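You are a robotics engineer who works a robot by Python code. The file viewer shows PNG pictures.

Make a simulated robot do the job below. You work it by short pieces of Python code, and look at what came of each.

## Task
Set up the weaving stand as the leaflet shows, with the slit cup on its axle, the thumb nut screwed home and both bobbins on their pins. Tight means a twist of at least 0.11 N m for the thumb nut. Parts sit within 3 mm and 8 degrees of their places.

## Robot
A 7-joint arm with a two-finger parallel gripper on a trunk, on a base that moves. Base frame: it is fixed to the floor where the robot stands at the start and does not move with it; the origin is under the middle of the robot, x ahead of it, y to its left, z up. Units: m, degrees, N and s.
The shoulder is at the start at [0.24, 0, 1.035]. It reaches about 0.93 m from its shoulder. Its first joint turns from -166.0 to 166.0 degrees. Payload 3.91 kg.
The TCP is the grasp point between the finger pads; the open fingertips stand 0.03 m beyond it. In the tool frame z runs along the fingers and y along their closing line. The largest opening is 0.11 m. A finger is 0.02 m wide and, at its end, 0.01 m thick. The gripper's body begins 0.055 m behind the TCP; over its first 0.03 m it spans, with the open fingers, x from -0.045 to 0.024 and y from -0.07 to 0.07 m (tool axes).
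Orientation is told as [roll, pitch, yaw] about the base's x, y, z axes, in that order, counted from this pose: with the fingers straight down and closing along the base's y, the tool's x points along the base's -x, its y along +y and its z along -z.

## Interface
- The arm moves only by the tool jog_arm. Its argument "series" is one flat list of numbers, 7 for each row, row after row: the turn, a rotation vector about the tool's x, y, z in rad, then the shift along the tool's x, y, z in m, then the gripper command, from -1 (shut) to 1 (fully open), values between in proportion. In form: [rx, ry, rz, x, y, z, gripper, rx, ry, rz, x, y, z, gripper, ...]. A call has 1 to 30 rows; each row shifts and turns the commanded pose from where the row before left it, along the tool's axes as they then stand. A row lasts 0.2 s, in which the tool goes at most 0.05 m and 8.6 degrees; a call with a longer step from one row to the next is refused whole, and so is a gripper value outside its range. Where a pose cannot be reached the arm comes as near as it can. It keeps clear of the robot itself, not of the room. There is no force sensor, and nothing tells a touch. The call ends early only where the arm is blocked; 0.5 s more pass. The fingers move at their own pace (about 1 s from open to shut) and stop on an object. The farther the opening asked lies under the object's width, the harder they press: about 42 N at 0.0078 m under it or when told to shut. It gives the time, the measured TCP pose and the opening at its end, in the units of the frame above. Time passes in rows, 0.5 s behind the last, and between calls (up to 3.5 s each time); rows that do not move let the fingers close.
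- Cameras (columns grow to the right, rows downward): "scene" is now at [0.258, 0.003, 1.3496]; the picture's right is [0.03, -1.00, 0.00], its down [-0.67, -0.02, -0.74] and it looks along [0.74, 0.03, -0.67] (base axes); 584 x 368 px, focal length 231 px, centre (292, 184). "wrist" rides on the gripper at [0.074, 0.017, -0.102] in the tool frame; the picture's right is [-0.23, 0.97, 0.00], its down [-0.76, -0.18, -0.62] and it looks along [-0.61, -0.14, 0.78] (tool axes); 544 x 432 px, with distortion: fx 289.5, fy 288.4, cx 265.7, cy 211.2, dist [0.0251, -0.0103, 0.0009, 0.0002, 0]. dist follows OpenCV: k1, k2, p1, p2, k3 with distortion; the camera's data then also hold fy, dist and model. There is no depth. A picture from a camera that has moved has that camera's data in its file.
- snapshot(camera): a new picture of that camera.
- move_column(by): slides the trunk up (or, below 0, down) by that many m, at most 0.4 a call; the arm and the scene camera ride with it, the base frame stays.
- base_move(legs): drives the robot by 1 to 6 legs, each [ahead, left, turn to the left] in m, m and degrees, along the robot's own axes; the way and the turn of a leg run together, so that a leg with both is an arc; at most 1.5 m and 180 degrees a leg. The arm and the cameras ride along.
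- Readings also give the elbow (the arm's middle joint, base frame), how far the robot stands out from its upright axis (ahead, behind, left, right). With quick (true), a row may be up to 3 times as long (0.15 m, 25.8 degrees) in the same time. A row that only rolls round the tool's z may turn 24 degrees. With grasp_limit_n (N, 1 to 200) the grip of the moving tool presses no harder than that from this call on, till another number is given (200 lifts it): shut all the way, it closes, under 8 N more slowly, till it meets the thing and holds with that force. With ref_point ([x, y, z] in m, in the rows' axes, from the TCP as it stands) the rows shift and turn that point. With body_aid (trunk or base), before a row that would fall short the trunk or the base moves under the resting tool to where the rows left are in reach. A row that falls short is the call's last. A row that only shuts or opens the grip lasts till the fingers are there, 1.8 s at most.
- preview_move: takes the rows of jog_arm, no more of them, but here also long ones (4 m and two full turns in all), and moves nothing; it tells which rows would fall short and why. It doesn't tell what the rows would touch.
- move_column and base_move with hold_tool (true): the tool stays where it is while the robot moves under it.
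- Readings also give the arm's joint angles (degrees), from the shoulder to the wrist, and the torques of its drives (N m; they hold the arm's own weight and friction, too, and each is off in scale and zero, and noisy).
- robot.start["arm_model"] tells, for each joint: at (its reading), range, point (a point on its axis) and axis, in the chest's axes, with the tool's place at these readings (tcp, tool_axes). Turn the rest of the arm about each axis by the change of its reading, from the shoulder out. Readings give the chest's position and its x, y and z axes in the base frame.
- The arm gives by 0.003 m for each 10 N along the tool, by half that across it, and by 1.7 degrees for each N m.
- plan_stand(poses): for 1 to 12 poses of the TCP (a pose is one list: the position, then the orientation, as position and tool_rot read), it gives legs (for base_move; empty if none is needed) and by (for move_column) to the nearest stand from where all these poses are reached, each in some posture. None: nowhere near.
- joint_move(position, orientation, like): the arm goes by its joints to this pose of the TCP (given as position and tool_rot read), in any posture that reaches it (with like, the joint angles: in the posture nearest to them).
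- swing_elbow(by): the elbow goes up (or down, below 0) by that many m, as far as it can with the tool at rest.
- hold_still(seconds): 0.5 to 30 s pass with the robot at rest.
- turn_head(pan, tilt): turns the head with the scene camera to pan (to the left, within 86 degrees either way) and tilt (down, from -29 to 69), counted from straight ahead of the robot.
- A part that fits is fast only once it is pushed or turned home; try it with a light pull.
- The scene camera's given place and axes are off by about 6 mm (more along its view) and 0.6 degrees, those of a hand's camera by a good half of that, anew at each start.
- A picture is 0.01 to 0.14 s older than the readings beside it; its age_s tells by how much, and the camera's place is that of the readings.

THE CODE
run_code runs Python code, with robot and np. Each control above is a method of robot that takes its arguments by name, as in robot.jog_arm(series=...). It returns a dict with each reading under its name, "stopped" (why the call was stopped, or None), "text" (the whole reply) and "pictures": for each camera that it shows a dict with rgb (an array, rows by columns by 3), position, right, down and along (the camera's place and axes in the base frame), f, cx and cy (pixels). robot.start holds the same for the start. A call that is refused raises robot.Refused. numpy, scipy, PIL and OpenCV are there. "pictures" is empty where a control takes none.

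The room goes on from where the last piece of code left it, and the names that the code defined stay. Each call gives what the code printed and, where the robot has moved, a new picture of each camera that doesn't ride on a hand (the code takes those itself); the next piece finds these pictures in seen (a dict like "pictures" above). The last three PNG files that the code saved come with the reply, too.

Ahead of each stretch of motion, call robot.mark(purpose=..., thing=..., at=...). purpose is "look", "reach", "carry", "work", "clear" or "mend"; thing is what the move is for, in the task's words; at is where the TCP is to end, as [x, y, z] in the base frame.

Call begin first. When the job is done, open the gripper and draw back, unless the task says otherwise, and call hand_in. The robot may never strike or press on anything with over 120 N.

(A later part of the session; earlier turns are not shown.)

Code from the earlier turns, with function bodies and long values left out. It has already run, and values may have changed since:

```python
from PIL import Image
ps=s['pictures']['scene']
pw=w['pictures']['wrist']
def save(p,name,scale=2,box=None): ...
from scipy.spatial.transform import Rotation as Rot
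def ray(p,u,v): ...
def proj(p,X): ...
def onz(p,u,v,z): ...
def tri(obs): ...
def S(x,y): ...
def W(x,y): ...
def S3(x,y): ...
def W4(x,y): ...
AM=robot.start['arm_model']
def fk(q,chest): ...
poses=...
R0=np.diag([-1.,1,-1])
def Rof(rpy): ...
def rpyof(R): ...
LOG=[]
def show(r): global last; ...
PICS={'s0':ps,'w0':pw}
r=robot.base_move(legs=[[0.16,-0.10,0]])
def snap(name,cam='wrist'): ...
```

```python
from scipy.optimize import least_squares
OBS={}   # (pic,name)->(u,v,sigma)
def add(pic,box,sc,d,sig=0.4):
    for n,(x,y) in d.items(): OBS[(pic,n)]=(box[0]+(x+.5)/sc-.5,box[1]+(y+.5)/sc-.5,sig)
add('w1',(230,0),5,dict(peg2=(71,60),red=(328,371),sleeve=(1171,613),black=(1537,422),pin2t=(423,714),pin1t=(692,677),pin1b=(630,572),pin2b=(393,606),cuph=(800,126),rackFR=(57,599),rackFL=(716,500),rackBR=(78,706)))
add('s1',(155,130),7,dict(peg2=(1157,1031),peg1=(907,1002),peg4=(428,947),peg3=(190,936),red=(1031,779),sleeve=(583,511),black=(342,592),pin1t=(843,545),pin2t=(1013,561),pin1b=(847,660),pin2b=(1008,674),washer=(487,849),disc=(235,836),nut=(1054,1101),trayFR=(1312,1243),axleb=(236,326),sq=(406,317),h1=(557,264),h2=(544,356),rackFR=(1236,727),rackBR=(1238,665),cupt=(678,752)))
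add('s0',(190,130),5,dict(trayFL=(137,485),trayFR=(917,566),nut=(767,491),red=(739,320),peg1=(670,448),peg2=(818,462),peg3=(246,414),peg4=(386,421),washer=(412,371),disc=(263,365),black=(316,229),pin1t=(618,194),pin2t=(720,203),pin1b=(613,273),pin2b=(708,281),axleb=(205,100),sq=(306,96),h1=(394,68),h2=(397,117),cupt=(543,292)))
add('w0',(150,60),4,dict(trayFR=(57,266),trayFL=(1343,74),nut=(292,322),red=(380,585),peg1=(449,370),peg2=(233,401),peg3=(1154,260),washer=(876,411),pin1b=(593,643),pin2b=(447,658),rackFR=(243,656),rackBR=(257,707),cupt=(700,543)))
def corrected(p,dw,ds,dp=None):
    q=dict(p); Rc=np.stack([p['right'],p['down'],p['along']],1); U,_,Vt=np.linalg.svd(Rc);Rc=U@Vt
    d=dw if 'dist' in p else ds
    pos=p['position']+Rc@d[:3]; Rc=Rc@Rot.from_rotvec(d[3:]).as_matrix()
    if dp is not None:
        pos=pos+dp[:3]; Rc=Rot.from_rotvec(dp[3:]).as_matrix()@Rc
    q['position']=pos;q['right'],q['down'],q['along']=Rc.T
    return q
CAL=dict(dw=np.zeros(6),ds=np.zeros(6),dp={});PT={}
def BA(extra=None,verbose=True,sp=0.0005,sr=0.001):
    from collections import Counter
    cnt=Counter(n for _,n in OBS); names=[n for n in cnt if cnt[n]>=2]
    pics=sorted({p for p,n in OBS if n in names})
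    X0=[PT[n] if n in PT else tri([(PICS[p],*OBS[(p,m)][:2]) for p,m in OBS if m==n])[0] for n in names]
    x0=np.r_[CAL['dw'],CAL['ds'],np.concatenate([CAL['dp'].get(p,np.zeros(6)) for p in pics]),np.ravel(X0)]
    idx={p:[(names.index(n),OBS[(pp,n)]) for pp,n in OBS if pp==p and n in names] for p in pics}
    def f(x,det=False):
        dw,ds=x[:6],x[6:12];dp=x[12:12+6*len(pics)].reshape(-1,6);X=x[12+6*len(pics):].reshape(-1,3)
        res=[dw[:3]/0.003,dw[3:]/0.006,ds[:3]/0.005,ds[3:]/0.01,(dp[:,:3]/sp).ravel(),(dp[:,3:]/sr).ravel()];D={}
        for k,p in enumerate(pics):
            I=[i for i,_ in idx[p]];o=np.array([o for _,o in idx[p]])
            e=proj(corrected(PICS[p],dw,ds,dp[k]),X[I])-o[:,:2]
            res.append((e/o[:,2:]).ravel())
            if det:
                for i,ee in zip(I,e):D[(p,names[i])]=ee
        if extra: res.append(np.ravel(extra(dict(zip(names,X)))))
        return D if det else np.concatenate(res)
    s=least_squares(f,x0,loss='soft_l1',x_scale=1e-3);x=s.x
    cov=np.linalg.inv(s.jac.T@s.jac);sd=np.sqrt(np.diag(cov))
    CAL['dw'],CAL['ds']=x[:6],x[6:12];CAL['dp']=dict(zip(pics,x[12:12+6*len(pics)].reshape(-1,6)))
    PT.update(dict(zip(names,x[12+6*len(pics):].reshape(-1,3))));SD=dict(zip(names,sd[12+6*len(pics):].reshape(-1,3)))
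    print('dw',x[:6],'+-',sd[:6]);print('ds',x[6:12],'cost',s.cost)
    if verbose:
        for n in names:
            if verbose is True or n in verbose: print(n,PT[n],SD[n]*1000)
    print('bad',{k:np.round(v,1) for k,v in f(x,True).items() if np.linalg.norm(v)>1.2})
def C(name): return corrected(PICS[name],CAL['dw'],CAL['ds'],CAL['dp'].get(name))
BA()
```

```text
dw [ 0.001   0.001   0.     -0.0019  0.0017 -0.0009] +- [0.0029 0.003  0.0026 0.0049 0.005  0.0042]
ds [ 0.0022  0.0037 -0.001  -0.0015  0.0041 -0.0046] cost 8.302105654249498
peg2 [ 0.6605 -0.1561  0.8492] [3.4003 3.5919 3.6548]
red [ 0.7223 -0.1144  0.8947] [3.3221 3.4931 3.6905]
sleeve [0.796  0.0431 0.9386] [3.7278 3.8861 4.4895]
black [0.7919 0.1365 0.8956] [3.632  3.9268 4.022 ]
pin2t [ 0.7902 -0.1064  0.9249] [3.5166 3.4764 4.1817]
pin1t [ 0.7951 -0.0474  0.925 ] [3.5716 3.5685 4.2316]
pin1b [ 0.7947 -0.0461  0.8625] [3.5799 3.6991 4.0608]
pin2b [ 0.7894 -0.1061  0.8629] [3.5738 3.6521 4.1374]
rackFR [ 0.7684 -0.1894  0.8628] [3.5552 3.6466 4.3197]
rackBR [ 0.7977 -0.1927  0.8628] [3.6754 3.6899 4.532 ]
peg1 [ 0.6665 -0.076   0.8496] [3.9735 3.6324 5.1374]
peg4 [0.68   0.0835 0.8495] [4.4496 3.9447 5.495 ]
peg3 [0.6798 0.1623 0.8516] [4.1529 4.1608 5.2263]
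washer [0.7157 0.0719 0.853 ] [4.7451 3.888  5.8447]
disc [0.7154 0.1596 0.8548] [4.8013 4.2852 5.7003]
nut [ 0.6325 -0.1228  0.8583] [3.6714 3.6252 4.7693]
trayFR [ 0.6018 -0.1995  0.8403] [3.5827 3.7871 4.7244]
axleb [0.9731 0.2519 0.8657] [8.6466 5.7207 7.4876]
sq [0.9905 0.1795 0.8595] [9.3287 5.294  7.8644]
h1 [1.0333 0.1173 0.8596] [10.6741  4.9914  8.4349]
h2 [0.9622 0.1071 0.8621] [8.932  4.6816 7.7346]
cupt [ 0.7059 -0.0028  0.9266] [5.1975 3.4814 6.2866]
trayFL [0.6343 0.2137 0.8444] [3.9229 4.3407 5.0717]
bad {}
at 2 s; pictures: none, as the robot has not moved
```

```python
from scipy.spatial.transform import Slerp
CMD=dict(p=np.array([0.7130,-0.1456,1.126]),R=Rof([0,0,0]),g=1.0)
def gcmd(gap): return float(np.clip(gap/0.11*2-1,-1,1))
def Y(yaw,roll=0,pitch=0): return Rof([roll,pitch,yaw])
def plan(wps,blend=0.04,ease=True):
    """wps: dicts p,R(optional),g(optional),v(m/row),b(blend radius at this point)"""
    P=[CMD['p']];Rs=[CMD['R']];G=[CMD['g']];V=[];B=[0]
    for w in wps:
        P.append(np.array(w.get('p',P[-1]),float));Rs.append(w.get('R',Rs[-1]));G.append(w.get('g',G[-1]));V.append(w.get('v',0.045));B.append(w.get('b',blend))
    n=len(wps);L=[np.linalg.norm(P[i+1]-P[i]) for i in range(n)]
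    u=np.linspace(0,n,400*n+1);k=np.minimum(u.astype(int),n-1);fr=u-k
    PP=np.array(P);pos=PP[k]+(PP[k+1]-PP[k])*fr[:,None]
    for i in range(1,n):
        if B[i]>0 and L[i-1]>1e-6 and L[i]>1e-6:
            a=min(B[i]/L[i-1],.5);b=min(B[i]/L[i],.5);m=(u>i-a)&(u<i+b)
            t=np.where(u[m]<i,(u[m]-(i-a))/a*.5,.5+(u[m]-i)/b*.5)[:,None]
            A=P[i]+(P[i-1]-P[i])*a;Cc=P[i]+(P[i+1]-P[i])*b
            pos[m]=(1-t)**2*A+2*t*(1-t)*P[i]+t**2*Cc
    sl=Slerp(np.arange(n+1),Rot.from_matrix(np.array(Rs)));rr=sl(u)
    dth=(rr[:-1].inv()*rr[1:]).magnitude();ds=np.linalg.norm(np.diff(pos,axis=0),axis=1)
    c=np.r_[0,np.cumsum(np.maximum(np.maximum(ds/np.array(V)[k[:-1]],dth/0.14),1e-9))];T=c[-1]
    e=min(1.5,T/2) if ease else 0
    N=max(1,int(np.ceil(T+e)));t=np.arange(1,N+1)/N*(T+e)
    if e>0: s=np.where(t<e,t**2/(2*e),np.where(t>T,T-(T+e-t)**2/(2*e),t-e/2))
    else: s=t
    uu=np.clip(np.interp(s,c,u),0,n);uu[-1]=n
    pts=np.stack([np.interp(uu,u,pos[:,j]) for j in range(3)],1);RR=sl(uu).as_matrix();gg=np.interp(uu,np.arange(n+1),G)
    rows=[];p,R=CMD['p'],CMD['R']
    for pi,Ri,gi in zip(pts,RR,gg):
        rows.append(np.r_[Rot.from_matrix(R.T@Ri).as_rotvec(),R.T@(pi-p),gi]);p,R=pi,Ri
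    return np.array(rows),pts,RR,gg
def go(wps,preview=False,**kw):
    rows,pts,RR,gg=plan(wps)
    if preview:
        print(len(rows),'rows',robot.preview_move(series=[float(x) for x in rows[:30].ravel()])['text']);return
    for i in range(0,len(rows),30):
        r=robot.jog_arm(series=[float(x) for x in rows[i:i+30].ravel()],**kw)
        j=min(i+30,len(rows))-1
        CMD.update(p=pts[j],R=RR[j],g=float(gg[j]))
        show(r)
        err=np.array(r['position'])-CMD['p']
        print('  rows',len(rows),'cmd',CMD['p'],'err mm',np.round(err*1000,1),'rot err',np.round(np.degrees(Rot.from_matrix(Rof(r['tool_rot'])@CMD['R'].T).as_rotvec()),2))
        if r['stopped'] or np.linalg.norm(err)>0.006: print(r['text']);break
    return r
def grip(g,**kw):
    r=robot.jog_arm(series=[0,0,0,0,0,0,float(g)],**kw);CMD['g']=float(g);show(r);print('  err mm',np.round((np.array(r['position'])-CMD['p'])*1000,1));return r
wp=[dict(p=[0.7157,0.072,1.02],R=Y(105),g=gcmd(0.05))]
go(wp,preview=True)
r=go(wp);print(r['text'],r['pictures'].keys())
save(snap('w2'),'a.png',2.5)
st=[robot.snapshot(camera='scene')['pictures']['scene']['rgb'].astype(float) for _ in range(8)]
snap('s2','scene')
save(np.mean(st,0),'c.png',8,(295,65,485,200))
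```

```text
15 rows every row is in reach
t 5.6 stopped None pos [0.7163, 0.0715, 1.0188] rot [0.2, -0.2, 104.8] gap 0.0539 
  q [-96.2, 111.4, 69.3, 122.6, 60.8, 94.9, 43.7] elbow [0.3973, 0.2327, 1.1807] chest [0.2987, -0.1003, 1.0356] 
  tau [-1.07, 11.28, -7.22, -4.04, 0.14, -0.04, 0.03]
  rows 15 cmd [0.7157 0.072  1.02  ] err mm [ 0.6 -0.5 -1.2] rot err [ 0.14  0.24 -0.2 ]
clock: 5.6
position: [0.7163, 0.0715, 1.0188]
tool_rot: [0.2, -0.2, 104.8]
finger_gap: 0.0539
joint angles: [-96.2, 111.4, 69.3, 122.6, 60.8, 94.9, 43.7]
joint torques: [-1.07, 11.28, -7.22, -4.04, 0.14, -0.04, 0.03]
elbow: [0.3973, 0.2327, 1.1807]
joints allow a turn about the tool's z of: [130.0, 0.0]
trunk travel left (down, up): [-0.55, 0.132]
robot x, y, heading: [0.1602, -0.1024, -0.1]
stands out: [0.618, 0.34, 0.409, 0.34]
chest position: [0.2987, -0.1003, 1.0356]
chest axes: [[1.0, -0.0001, 0.0], [0.0001, 1.0, 0.0], [0.0, 0.0, 1.0]]
head pan, tilt: [2.0, 41.9] dict_keys([])
at 6 s; pictures: scene, a.png, c.png
```

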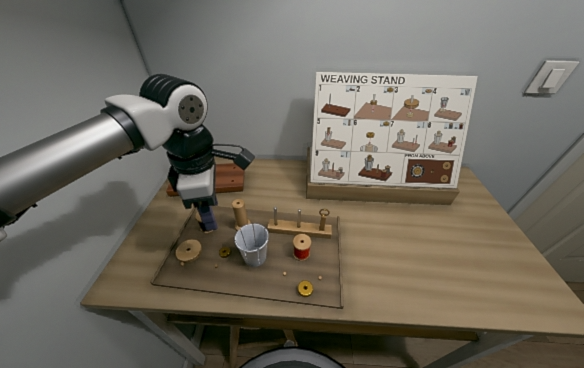

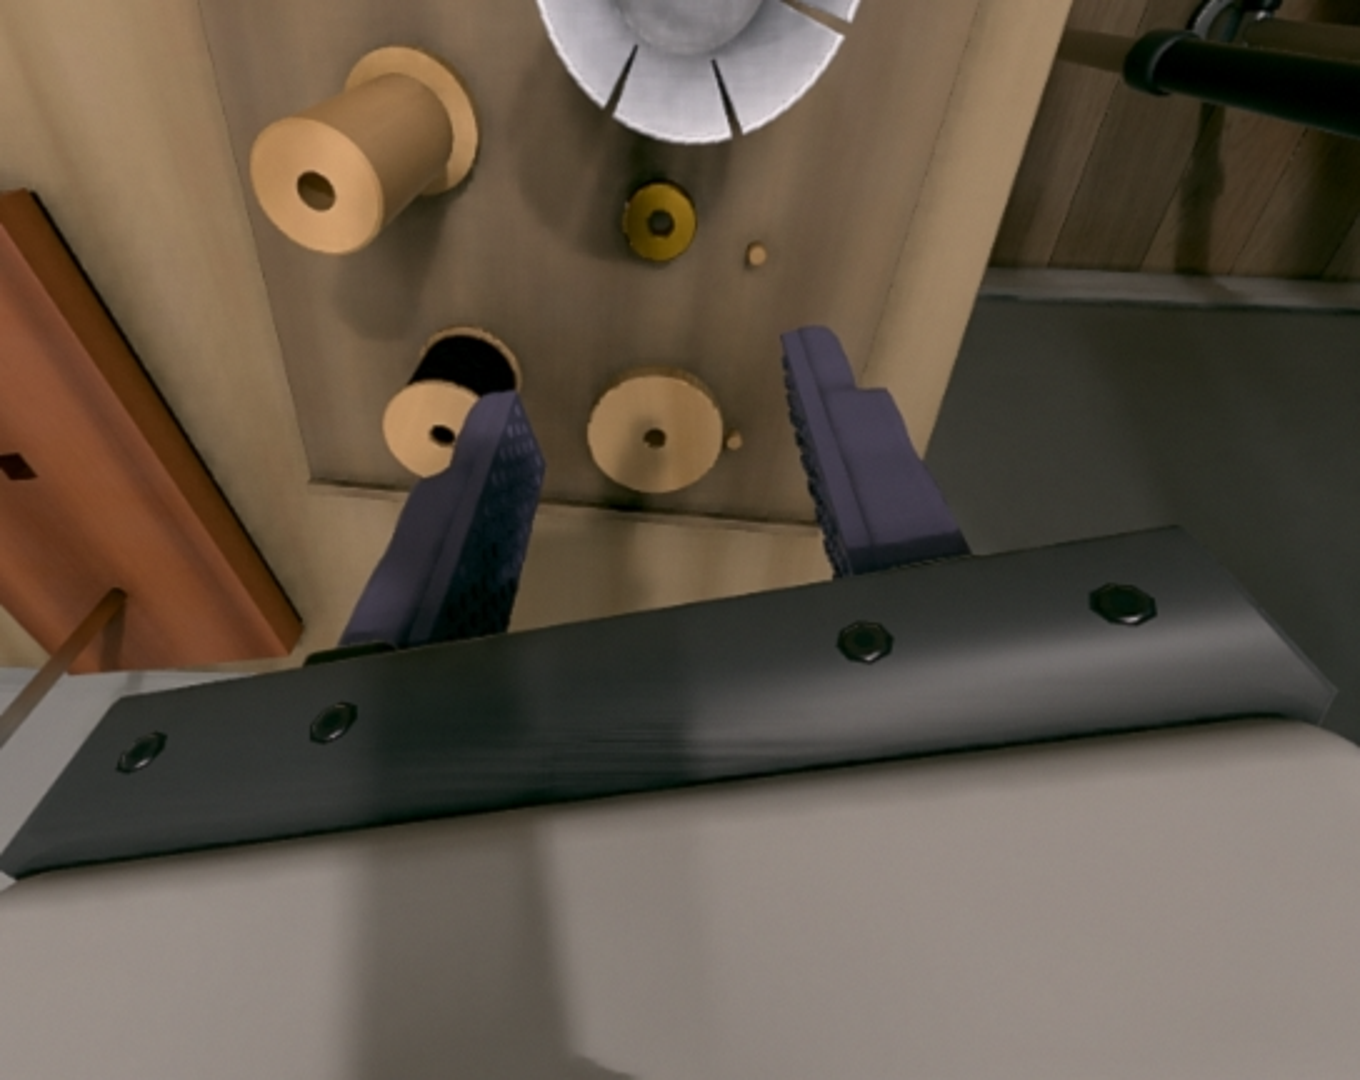

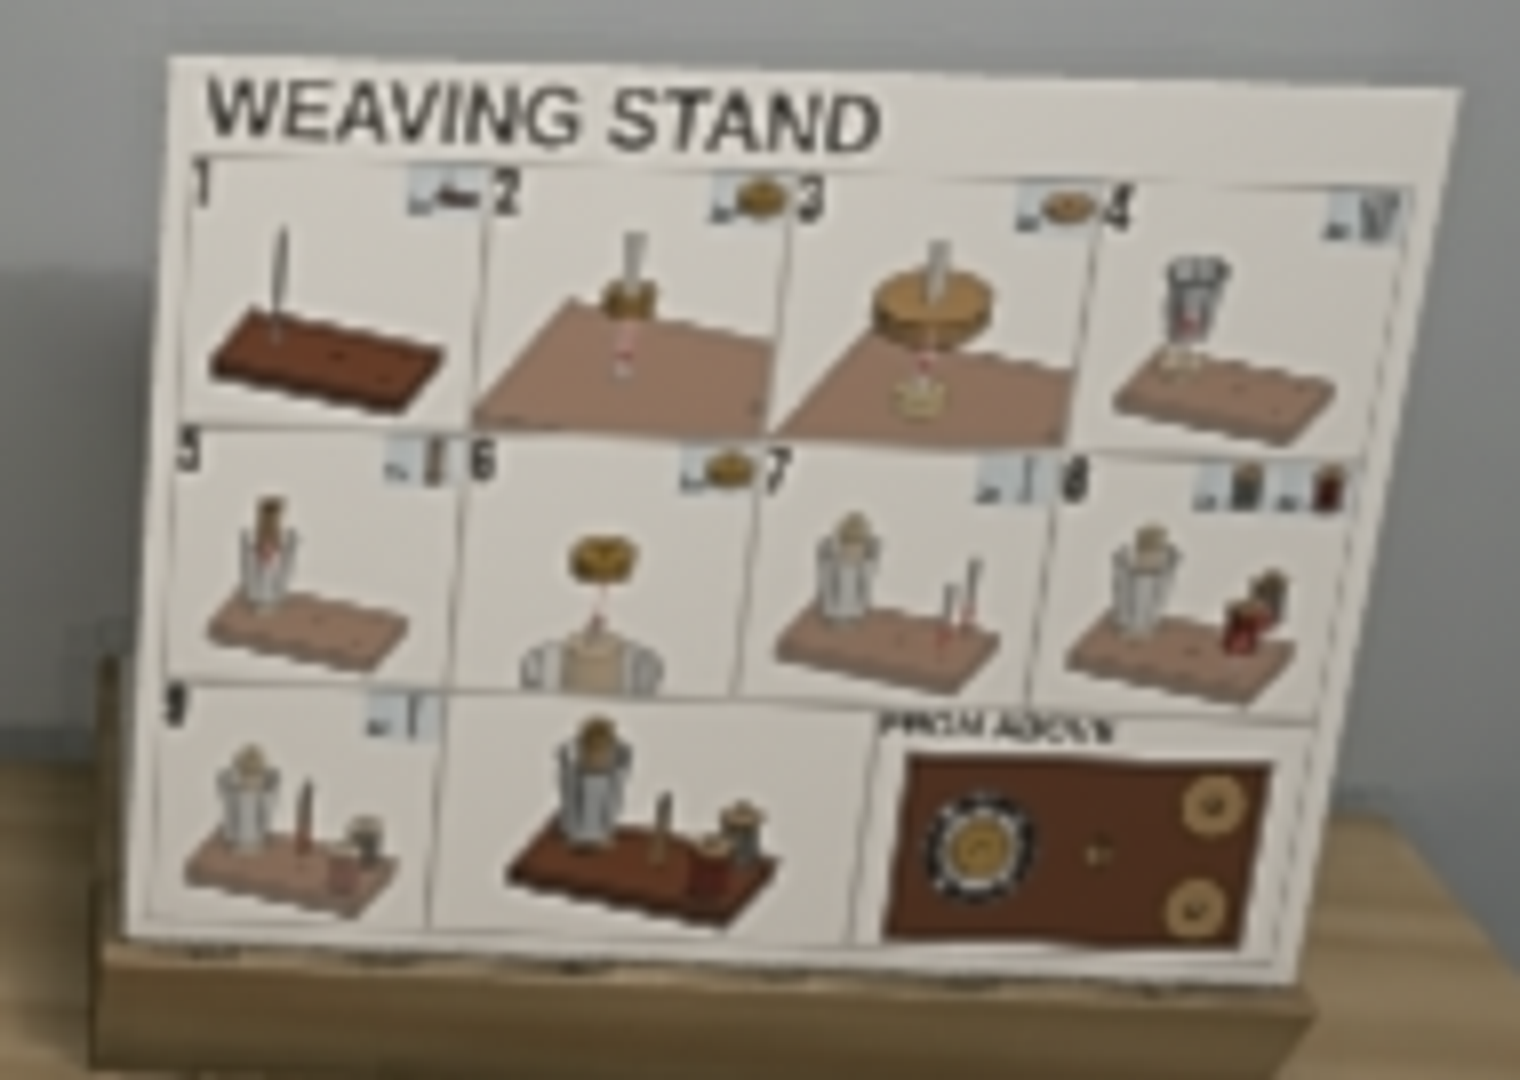

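```python
from scipy.ndimage import map_coordinates, gaussian_filter1d
from PIL import ImageDraw
def snapn(name,n=4,cam='wrist'):
    p=snap(name,cam); a=[p['rgb'].astype(float)]+[robot.snapshot(camera=cam)['pictures'][cam]['rgb'].astype(float) for _ in range(n-1)]
    p['rgb']=np.mean(a,0);return p
def samp(p,X):
    uv=proj(p,X.reshape(-1,3));im=np.asarray(p['rgb'],float)
    out=np.stack([map_coordinates(im[...,c],[uv[:,1],uv[:,0]],order=3,mode='constant') for c in range(3)],-1)
    return out.reshape(X.shape[:-1]+(3,))
def rect(p,X,half,n=400):
    g=np.linspace(-half,half,n);A,B=np.meshgrid(g,g)   # up = +x, left = +y
    P=np.stack([X[0]-B,X[1]-A,np.full_like(A,X[2])],-1)
    return np.clip(samp(p,P),0,255).astype(np.uint8)
TILES=[]
def circ(p,X,r,w=None,arc=(0,360),fixr=False,label=''):
    X=np.array(X,float);w=w or max(0.25*r,0.0012);ang=np.radians(np.linspace(arc[0],arc[1],72,endpoint=False))
    for it in range(3):
        rr=np.linspace(r-w,r+w,61);D=np.stack([np.cos(ang),np.sin(ang),0*ang],1)
        I=samp(p,X+D[:,None,:]*rr[None,:,None]);g=np.linalg.norm(gaussian_filter1d(I,2,axis=1,order=1,mode='nearest'),axis=2)
        k=g[:,3:-3].argmax(1)+3;E=X[:2]+D[:,:2]*rr[k][:,None];st=g[np.arange(len(k)),k]
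        wt=np.minimum(st/np.median(st),1)*((k>3)&(k<57))
        s=least_squares(lambda x:wt*(np.linalg.norm(E-x[:2],axis=1)-(r if fixr else x[2]))/0.0002,[X[0],X[1],r],loss='cauchy',x_scale=1e-3)
        X[:2]=s.x[:2];r=r if fixr else s.x[2];w=max(w*0.7,0.0008)
    half=r*1.6+0.002;im=Image.fromarray(rect(p,X,half));d=ImageDraw.Draw(im);sc=200/half
    for e in E: u,v=200-(e[1]-X[1])*sc,200-(e[0]-X[0])*sc;d.ellipse([u-1,v-1,u+1,v+1],fill=(0,255,0))
    d.ellipse([200-r*sc,200-r*sc,200+r*sc,200+r*sc],outline=(255,0,0));d.text((4,4),'%s r=%.2f'%(label,r*1000),fill=(255,255,255));TILES.append(im)
    return X,r,proj(p,X)[0]
def tiles(name='t.png',cols=4):
    n=len(TILES);im=Image.new('RGB',(400*min(n,cols),400*((n+cols-1)//cols)))
    for i,t in enumerate(TILES): im.paste(t,(400*(i%cols),400*(i//cols)))
    im.save(name);TILES.clear()
snapn('w2')
add('w2',(0,0),2.5,dict(sleeve=(316,190),washer=(660,223),disc=(654,437),peg4=(757,255),peg3=(735,440),black=(443,435),sq=(13,466),axleb=(116,598)),0.5)
BA(verbose=['washer','disc','sleeve','black','peg4','sq','axleb'])
RAD=dict(washer=0.0115,disc=0.028,sleeve=0.0145,black=0.020,red=0.020,nut=0.015,cupt=0.035)
def fitobs(pic,n,r=None,sig=0.25,**kw):
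    X,r,uv=circ(C(pic),PT[n],r or RAD[n],label=pic+n,**kw);print(pic,n,X,'r',round(r*1000,2),'duv',np.round(uv-OBS[(pic,n)][:2],2) if (pic,n) in OBS else '');OBS[(pic,n)]=(uv[0],uv[1],sig)
for pic,n in [('w2','washer'),('w2','disc'),('w2','sleeve'),('w1','sleeve'),('w1','red'),('w0','red'),('w0','nut'),('w0','cupt')]: fitobs(pic,n)
tiles()
```

```text
dw [ 0.0018  0.0007 -0.0001 -0.0008 -0.0003 -0.0026] +- [0.0012 0.002  0.0022 0.0039 0.0032 0.0032]
ds [ 0.0017  0.0037 -0.0011 -0.0029  0.0046 -0.0057] cost 9.258817422087333
sleeve [0.7956 0.0435 0.9375] [1.4865 1.2847 3.7589]
black [0.7913 0.1365 0.8946] [1.2375 1.4884 3.5268]
peg4 [0.6787 0.0834 0.8495] [0.8254 0.8657 3.4535]
washer [0.7146 0.0721 0.853 ] [0.8627 0.8502 3.4724]
disc [0.7149 0.1598 0.8538] [1.0185 1.2812 3.5448]
axleb [0.9739 0.2528 0.8638] [3.8245 3.256  4.5963]
sq [0.9865 0.1785 0.8603] [4.9753 3.1834 5.4386]
bad {}
w2 washer [0.7153 0.0722 0.853 ] r 12.64 duv [-0.76 -0.03]
w2 disc [0.7145 0.1599 0.8538] r 29.02 duv [0.34 0.03]
w2 sleeve [0.7953 0.0433 0.9375] r 14.73 duv [ 0.56 -0.3 ]
w1 sleeve [0.7953 0.043  0.9375] r 14.85 duv [-0.53 -0.25]
w1 red [ 0.7221 -0.1143  0.8942] r 20.94 duv [-0.03  0.25]
w0 red [ 0.7221 -0.1142  0.8942] r 21.05 duv [0.43 0.25]
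w0 nut [ 0.6318 -0.1228  0.8578] r 15.13 duv [ 0.01 -0.02]
w0 cupt [ 0.7078 -0.0033  0.926 ] r 36.16 duv [-0.56  1.9 ]
at 6 s; pictures: t.png
```

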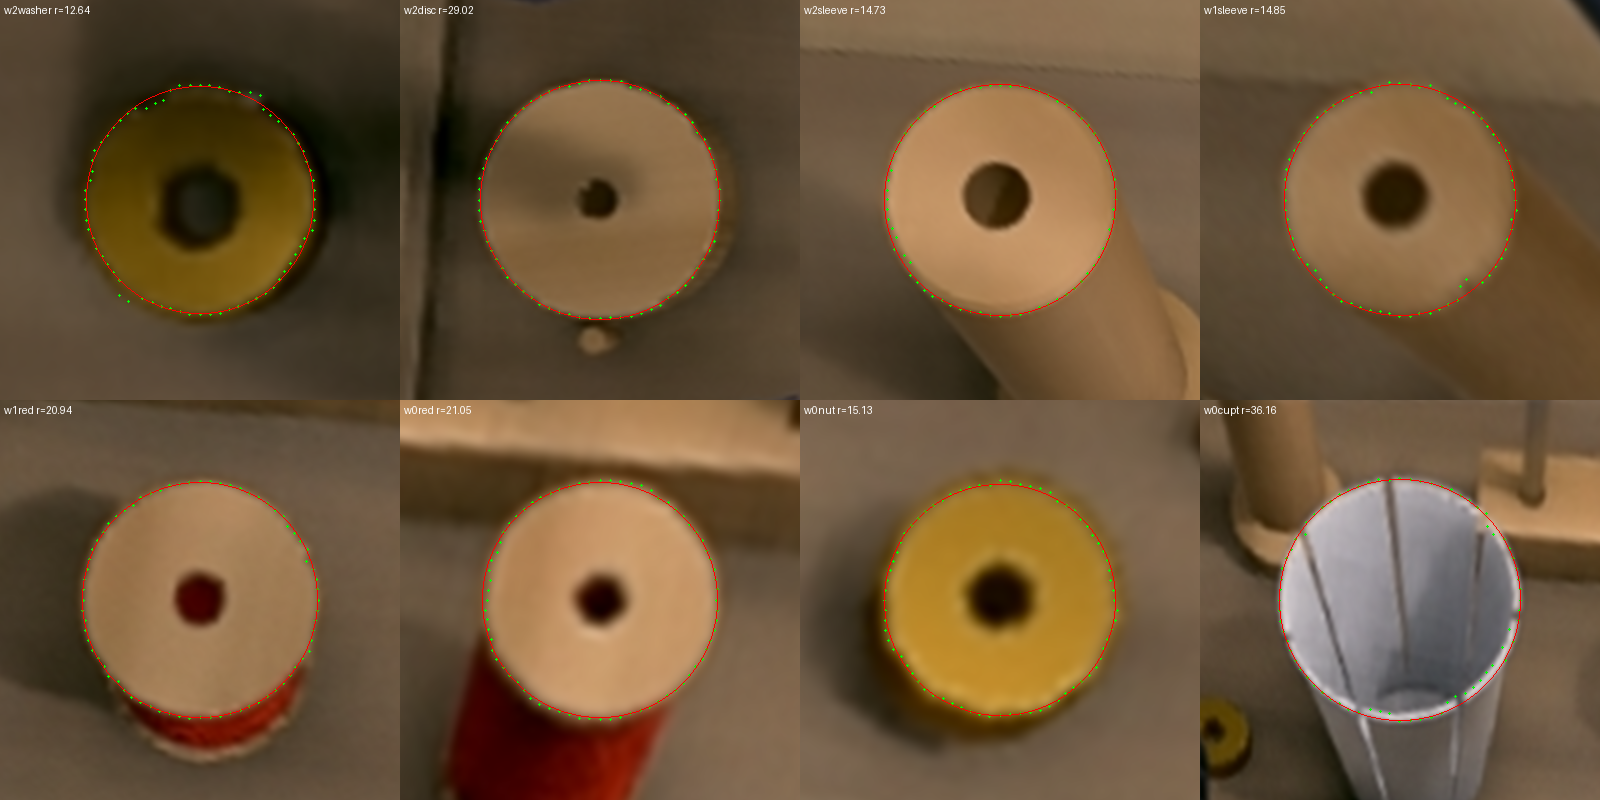

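```python
def toolpose(name):
    p=PICS[name];dp=CAL['dp'].get(name,np.zeros(6))
    R=Rof(p['rot']);t=p['tcp']
    Rc=np.stack([p['right'],p['down'],p['along']],1)
    return R.T@(p['position']-t), R.T@Rc
for n in ['w0','w1','w2']: print(n,*toolpose(n))
PICS['w0']['gap']=0.1102
t0,Rc0=toolpose('w0');U,_,Vt=np.linalg.svd(Rc0);Rc0=U@Vt
def toolcam(name,dw=None):
    p=dict(PICS[name]);p['position']=t0;p['right'],p['down'],p['along']=Rc0.T
    return corrected(p,CAL['dw'] if dw is None else dw,None)
def overlay(p,lines,name,sc=4,box=(0,0,544,432),pts=()):
    im=Image.fromarray(np.clip(255*(np.asarray(p['rgb'],float)/255)**0.7,0,255).astype(np.uint8)).crop(box);im=im.resize((int(im.width*sc),int(im.height*sc)),Image.BICUBIC);d=ImageDraw.Draw(im)
    for L in lines:
        uv=(proj(p,np.array(L,float))+.5-box[:2])*sc-.5;d.line([tuple(x) for x in uv],fill=(0,255,0),width=1)
    for X in pts:
        u,v=((proj(p,np.array(X,float))+.5-box[:2])*sc-.5)[0];d.line([u-6,v,u+6,v],fill=(255,0,0));d.line([u,v-6,u,v+6],fill=(255,0,0))
    im.save(name)
def fingers(gap):
    L=[]
    for s in (1,-1):
        y=s*gap/2;y2=s*(gap/2+0.01)
        L+= [[[.01,y,-.02],[.01,y,.03],[-.01,y,.03],[-.01,y,-.02]],[[.01,y,.03],[.01,y2,.03],[.01,y2,.0]]]
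    return L
overlay(toolcam('w2'),fingers(0.0539),'a.png',6,(130,110,400,280))
overlay(toolcam('w1'),fingers(0.1102),'b.png',4,(80,100,470,280))
```

```text
w0 [ 0.0747  0.0172 -0.1014] [[-0.228  -0.7611 -0.6073]
 [ 0.9736 -0.1787 -0.1416]
 [-0.0007 -0.6236  0.7818]]
w1 [ 0.0762  0.0171 -0.1013] [[-0.2272 -0.7614 -0.6072]
 [ 0.9739 -0.1781 -0.1411]
 [-0.0007 -0.6233  0.782 ]]
w2 [ 0.0732  0.0181 -0.1013] [[-0.2273 -0.7612 -0.6074]
 [ 0.9739 -0.1782 -0.1412]
 [-0.0008 -0.6237  0.7817]]
at 6 s; pictures: a.png, b.png
```

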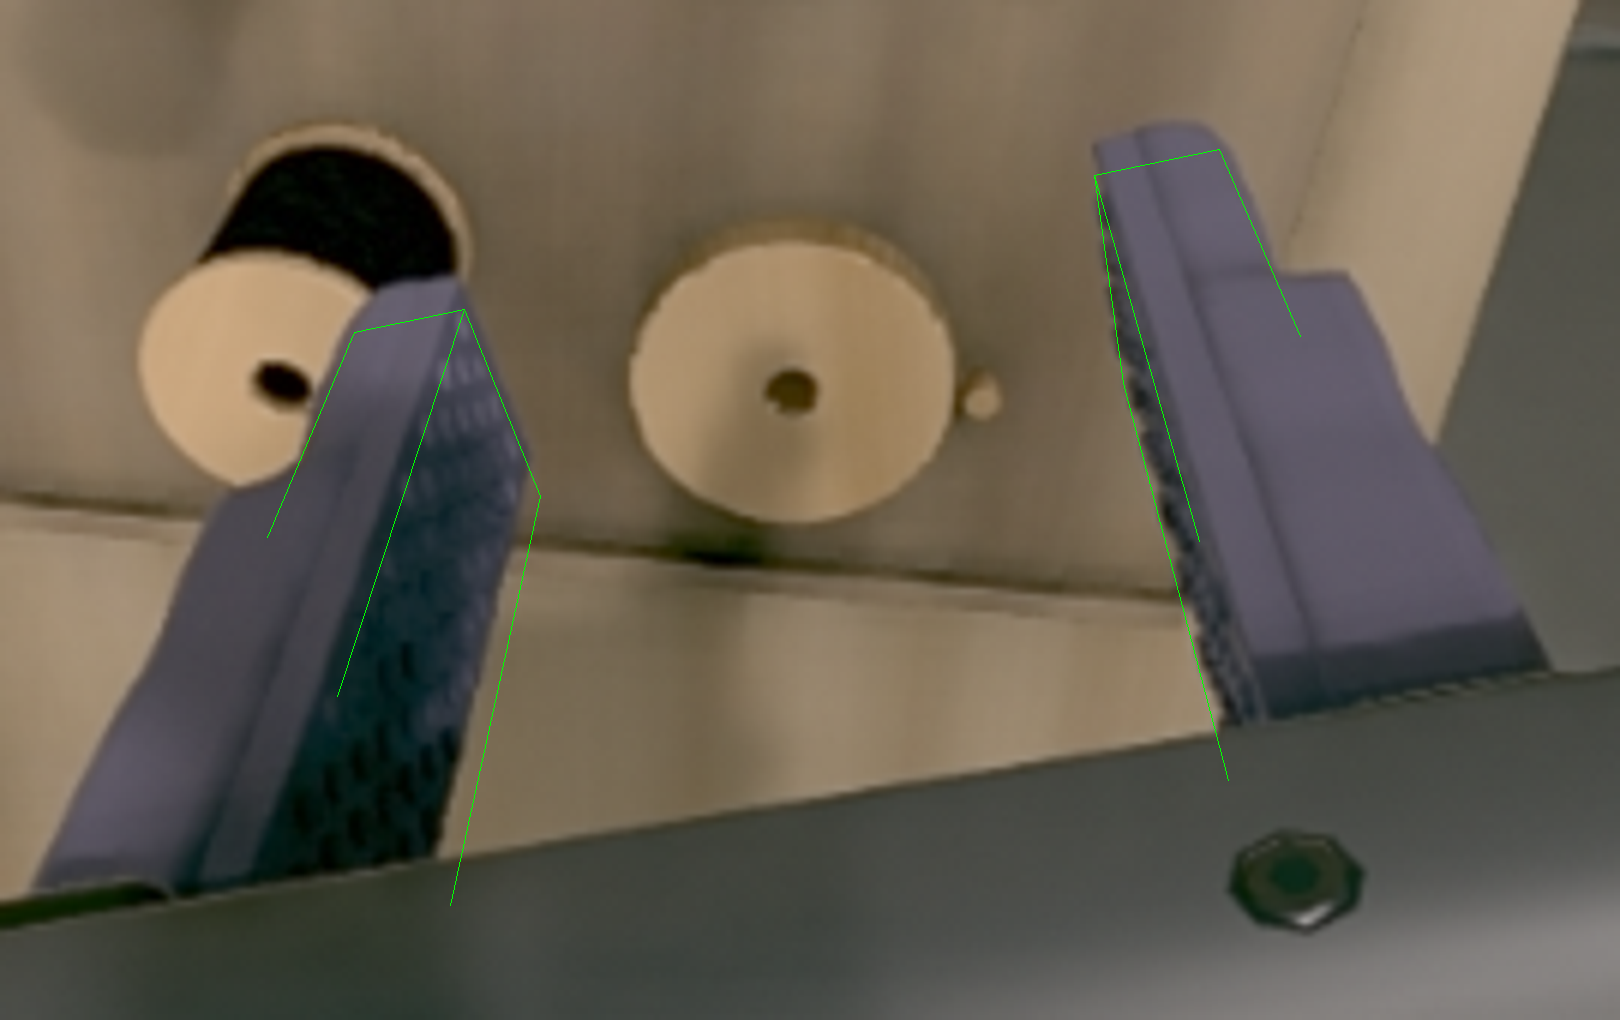

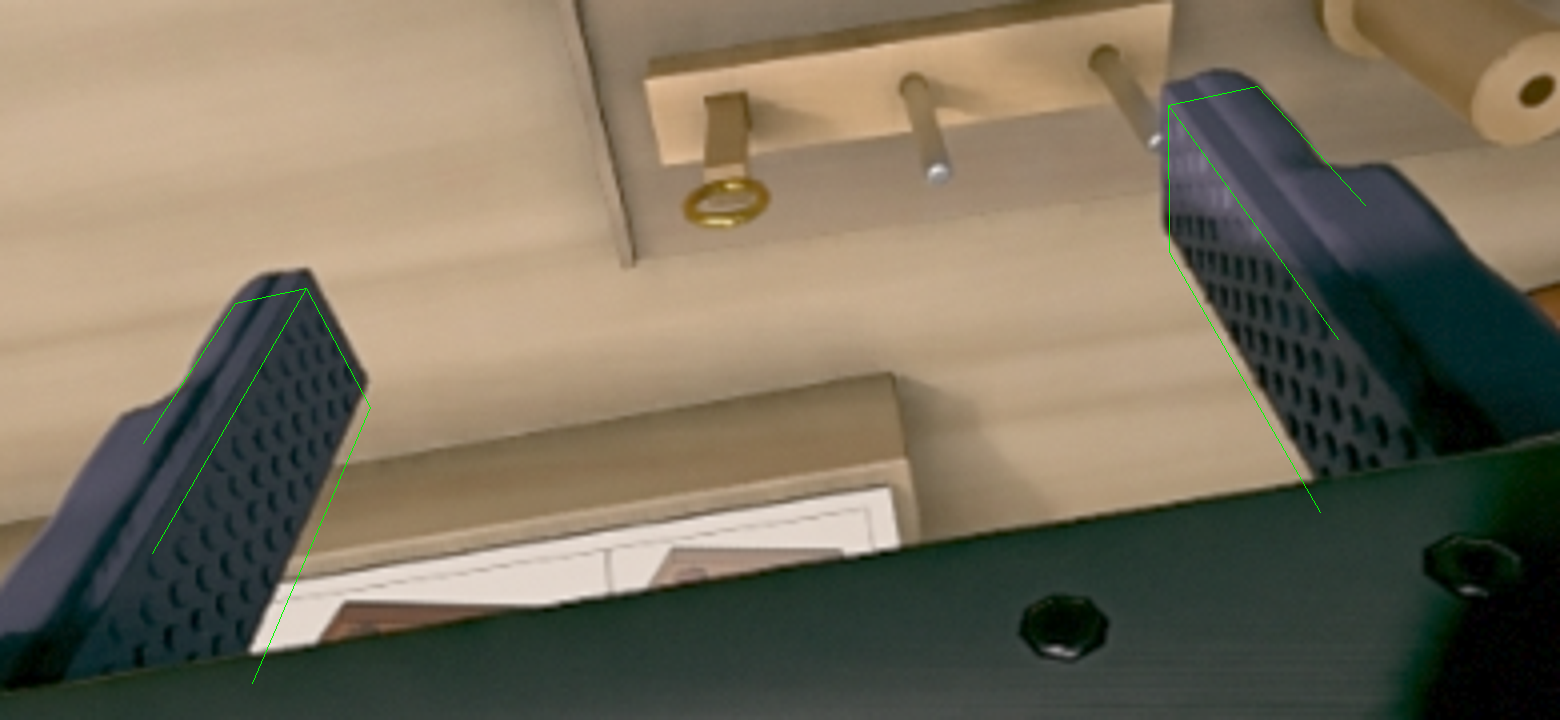

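```python
TNOM=np.array([0.0744,0.0172,-0.1016]);RNOM=Rot.from_matrix([toolpose(n)[1] for n in ['w0','w1','w2']]).mean().as_matrix()
FOBS=[]
def addf(gap,box,sc,d):
    for (sx,sy),(x,y) in d.items(): FOBS.append((sx,sy*gap/2,box[0]+(x+.5)/sc-.5,box[1]+(y+.5)/sc-.5))
addf(0.0539,(130,110),6,{(1,1):(1092,145),(1,-1):(462,278),(-1,-1):(535,462)})
addf(0.1102,(80,100),4,{(1,1):(1163,86),(-1,1):(1165,230),(1,-1):(308,268),(-1,-1):(368,381)})
TC=dict(PICS['w0']);TC['position']=TNOM;TC['right'],TC['down'],TC['along']=RNOM.T
def fuse(name):
    p=PICS[name]
    if 'dist' in p and 'rawpos' not in p:
        p['rawpos']=p['position'].copy();Rc=np.stack([p['right'],p['down'],p['along']],1)
        p['position']=0.5*(p['rawpos']+p['tcp']+Rc@RNOM.T@TNOM)
def BA(extra=None,verbose=True,sp=0.0005,sr=0.0007):
    from collections import Counter
    cnt=Counter(n for _,n in OBS); names=[n for n in cnt if cnt[n]>=2]
    pics=sorted({p for p,n in OBS if n in names})
    for p in pics: fuse(p)
    X0=[PT[n] if n in PT else tri([(PICS[p],*OBS[(p,m)][:2]) for p,m in OBS if m==n])[0] for n in names]
    x0=np.r_[CAL['dw'],CAL['ds'],np.concatenate([CAL['dp'].get(p,np.zeros(6)) for p in pics]),np.ravel(X0),CAL.get('fg',[0.01,0.03,0])]
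    idx={p:[(names.index(n),OBS[(pp,n)]) for pp,n in OBS if pp==p and n in names] for p in pics};F=np.array(FOBS);m=12+6*len(pics)
    def f(x,det=False):
        dw,ds=x[:6],x[6:12];dp=x[12:m].reshape(-1,6);X=x[m:-3].reshape(-1,3);a,zt,dg=x[-3:]
        res=[dw[:3]/0.003,dw[3:]/0.006,ds[:3]/0.005,ds[3:]/0.01,(dp[:,:3]/sp).ravel(),(dp[:,3:]/sr).ravel(),[(a-.01)/.001,(zt-.03)/.001,dg/0.0003]];D={}
        e=proj(corrected(TC,dw,ds),np.stack([F[:,0]*a,F[:,1]+np.sign(F[:,1])*dg,0*F[:,0]+zt],1))-F[:,2:];res.append(e.ravel()/0.6)
        if det:
            for i,ee in enumerate(e):D[('f',i)]=ee
        for k,p in enumerate(pics):
            I=[i for i,_ in idx[p]];o=np.array([o for _,o in idx[p]])
            e=proj(corrected(PICS[p],dw,ds,dp[k]),X[I])-o[:,:2]
            res.append((e/o[:,2:]).ravel())
            if det:
                for i,ee in zip(I,e):D[(p,names[i])]=ee
        if extra: res.append(np.ravel(extra(dict(zip(names,X)))))
        return D if det else np.concatenate(res)
    s=least_squares(f,x0,loss='soft_l1',x_scale=1e-3,max_nfev=40);x=s.x
    cov=np.linalg.inv(s.jac.T@s.jac);sd=np.sqrt(np.diag(cov))
    CAL['dw'],CAL['ds']=x[:6],x[6:12];CAL['dp']=dict(zip(pics,x[12:m].reshape(-1,6)));CAL['fg']=x[-3:]
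    PT.update(dict(zip(names,x[m:-3].reshape(-1,3))));SD=dict(zip(names,sd[m:-3].reshape(-1,3)))
    print('dw',x[:6],'+-',sd[:6]);print('ds',x[6:12],'fg',x[-3:],'cost',round(s.cost,1))
    if verbose:
        for n in names:
            if verbose is True or n in verbose: print(n,PT[n],np.round(SD[n]*1000,1))
    print('bad',{k:np.round(v,1) for k,v in f(x,True).items() if np.linalg.norm(v)>1.2})
def toolcam(name):
    p=dict(TC);p['rgb']=PICS[name]['rgb'];return corrected(p,CAL['dw'],None)
def toolof(name):
    c=C(name);t=toolcam(name);Rc=np.stack([c['right'],c['down'],c['along']],1);Rt=np.stack([t['right'],t['down'],t['along']],1)
    R=Rc@Rt.T;return c['position']-R@t['position'],R
for pic,n in [('w2','washer'),('w2','disc'),('w2','sleeve'),('w1','sleeve'),('w1','red'),('w0','red'),('w0','nut'),('w1','black')]: fitobs(pic,n,r=0.0044)
tiles()
BA()
```

```text
w2 washer [0.7144 0.0723 0.853 ] r 4.66 duv [1.06 0.13]
w2 disc [0.7145 0.1605 0.8538] r 4.78 duv [-0.04  0.46]
w2 sleeve [0.7958 0.0438 0.9375] r 4.26 duv [-0.67  0.79]
w1 sleeve [0.7958 0.0436 0.9375] r 4.21 duv [0.56 0.36]
w1 red [ 0.7222 -0.1144  0.8942] r 4.62 duv [-0.03  0.14]
w0 red [ 0.722  -0.1144  0.8942] r 4.36 duv [-0.12 -0.01]
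w0 nut [ 0.6322 -0.1228  0.8578] r 4.28 duv [0.04 0.27]
w1 black [0.7916 0.1367 0.8946] r 4.41 duv [-0.01  0.18]
dw [ 0.0019  0.0037 -0.0016  0.0015  0.0012 -0.0056] +- [0.0004 0.0008 0.0012 0.0032 0.0024 0.0018]
ds [ 0.0033  0.0003 -0.0023 -0.0041  0.0013 -0.0067] fg [0.0097 0.0303 0.0003] cost 12.0
peg2 [ 0.6612 -0.1562  0.8509] [0.8 0.7 2.4]
red [ 0.7238 -0.1141  0.8957] [0.8 0.5 2.2]
sleeve [0.7972 0.0448 0.9391] [1.  1.  2.5]
black [0.792  0.1372 0.8973] [1.  1.4 2.4]
pin2t [ 0.7914 -0.1057  0.9264] [1.6 0.7 3.1]
pin1t [ 0.7959 -0.0467  0.9267] [1.6 0.9 3. ]
pin1b [ 0.7955 -0.0453  0.8635] [1.4 0.8 2.8]
pin2b [ 0.7904 -0.1056  0.864 ] [1.4 0.7 2.9]
rackFR [ 0.7698 -0.1893  0.8638] [1.4 1.  3.1]
rackBR [ 0.7992 -0.1924  0.8637] [1.7 1.  3.3]
peg1 [ 0.6667 -0.0757  0.8516] [2.2 0.8 4.3]
peg4 [0.6794 0.0836 0.8521] [0.7 0.8 2.3]
peg3 [0.6798 0.1633 0.8523] [0.7 1.  2.2]
washer [0.7151 0.0725 0.8555] [0.6 0.7 2.2]
disc [0.715  0.1603 0.8571] [0.7 1.2 2.4]
nut [ 0.6334 -0.1229  0.8598] [1.5 1.  3.7]
trayFR [ 0.6023 -0.1996  0.8427] [1.4 1.4 3.7]
axleb [0.9745 0.2543 0.8661] [3.6 3.2 3.8]
sq [0.9878 0.1801 0.8624] [4.7 3.  4.6]
h1 [1.0339 0.119  0.8604] [9.8 3.1 7.4]
h2 [0.9627 0.1085 0.8631] [8.1 2.7 6.8]
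cupt [ 0.7094 -0.0027  0.9271] [3.1 0.7 4.3]
trayFL [0.633  0.2135 0.847 ] [1.7 2.2 3.8]
bad {}
at 6 s; pictures: t.png
```

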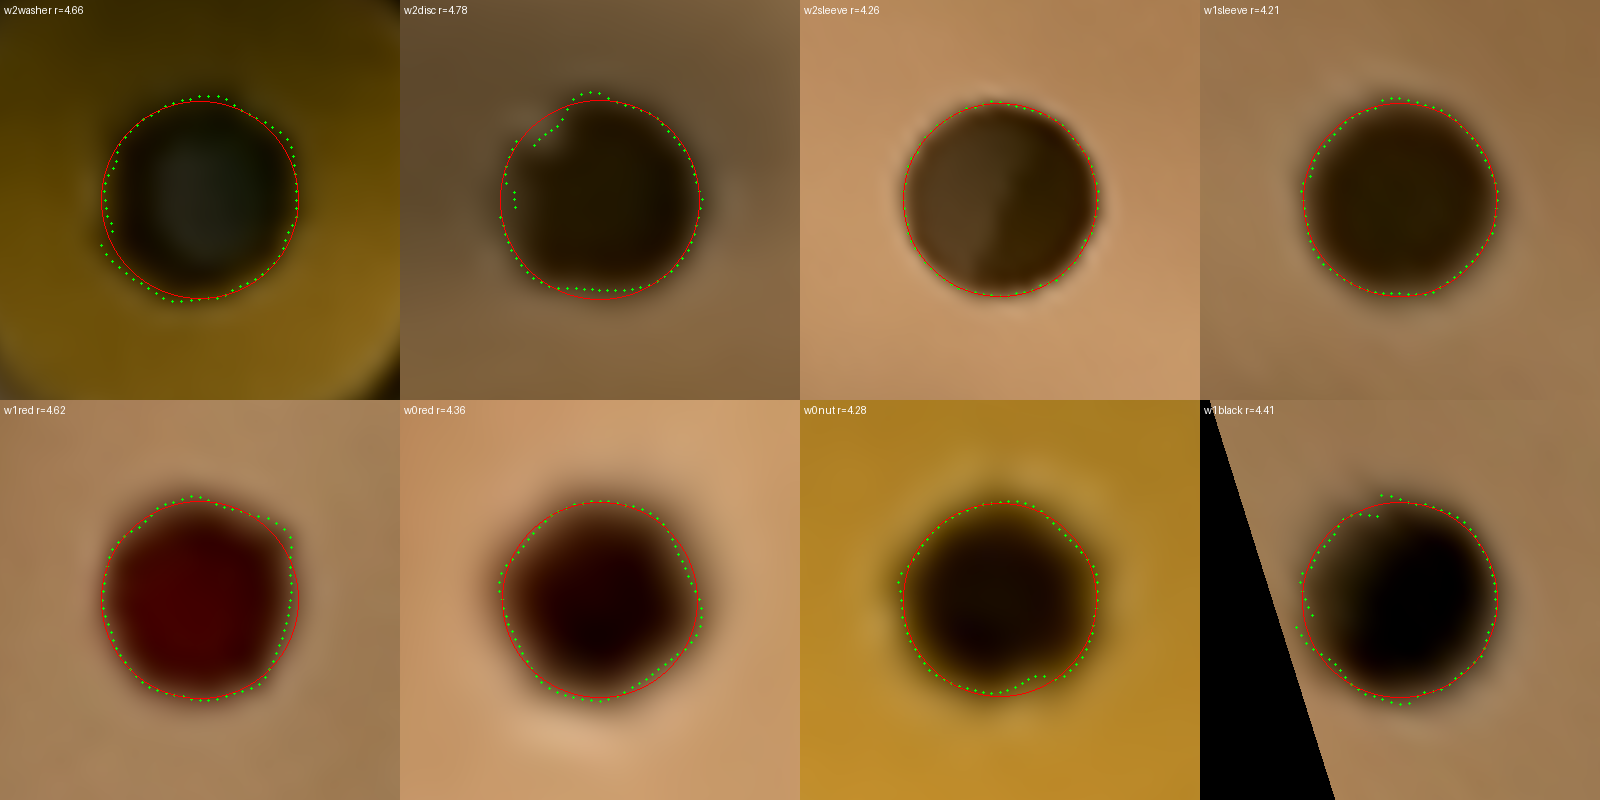

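```python
r=go([dict(p=[0.7151,0.0725,0.915],g=gcmd(0.042))])
save(snapn('w3'),'a.png',2.5)
for pic,n in [('w3','washer'),('w3','disc')]: fitobs(pic,n,r=0.0045)
for pic,n,rr in [('w3','washer',0.0125),('w3','disc',0.029),('w3','peg4',0.003),('w3','black',0.021)]: print(circ(C(pic),PT[n],rr))
tiles()
```

```text
t 7.6 stopped None pos [0.7163, 0.0705, 0.9145] rot [0.1, -0.1, 104.8] gap 0.0419 
  q [-95.5, 105.1, 82.3, 129.7, 73.5, 86.4, 40.5] elbow [0.4008, 0.2432, 1.1361] chest [0.2987, -0.1003, 1.0356] 
  tau [-1.08, 11.56, -7.67, -2.54, 0.14, 0.01, 0.08]
  rows 4 cmd [0.7151 0.0725 0.915 ] err mm [ 1.2 -2.  -0.5] rot err [ 0.07  0.12 -0.2 ]
w3 washer [0.7158 0.0729 0.8555] r 4.51 duv 
w3 disc [0.7155 0.1607 0.8571] r 4.24 duv 
(array([0.7161, 0.073 , 0.8555]), np.float64(0.012732206707336595), array([262.1132, 140.7869]))
(array([0.7153, 0.1609, 0.8571]), np.float64(0.029223055734494668), array([260.1183, 244.9612]))
(array([0.6797, 0.0834, 0.8521]), np.float64(0.003118672297575422), array([318.5944, 155.4221]))
(array([0.7917, 0.1365, 0.8973]), np.float64(0.02160243338538206), array([137.2022, 260.6096]))
at 8 s; pictures: scene, a.png, t.png
```

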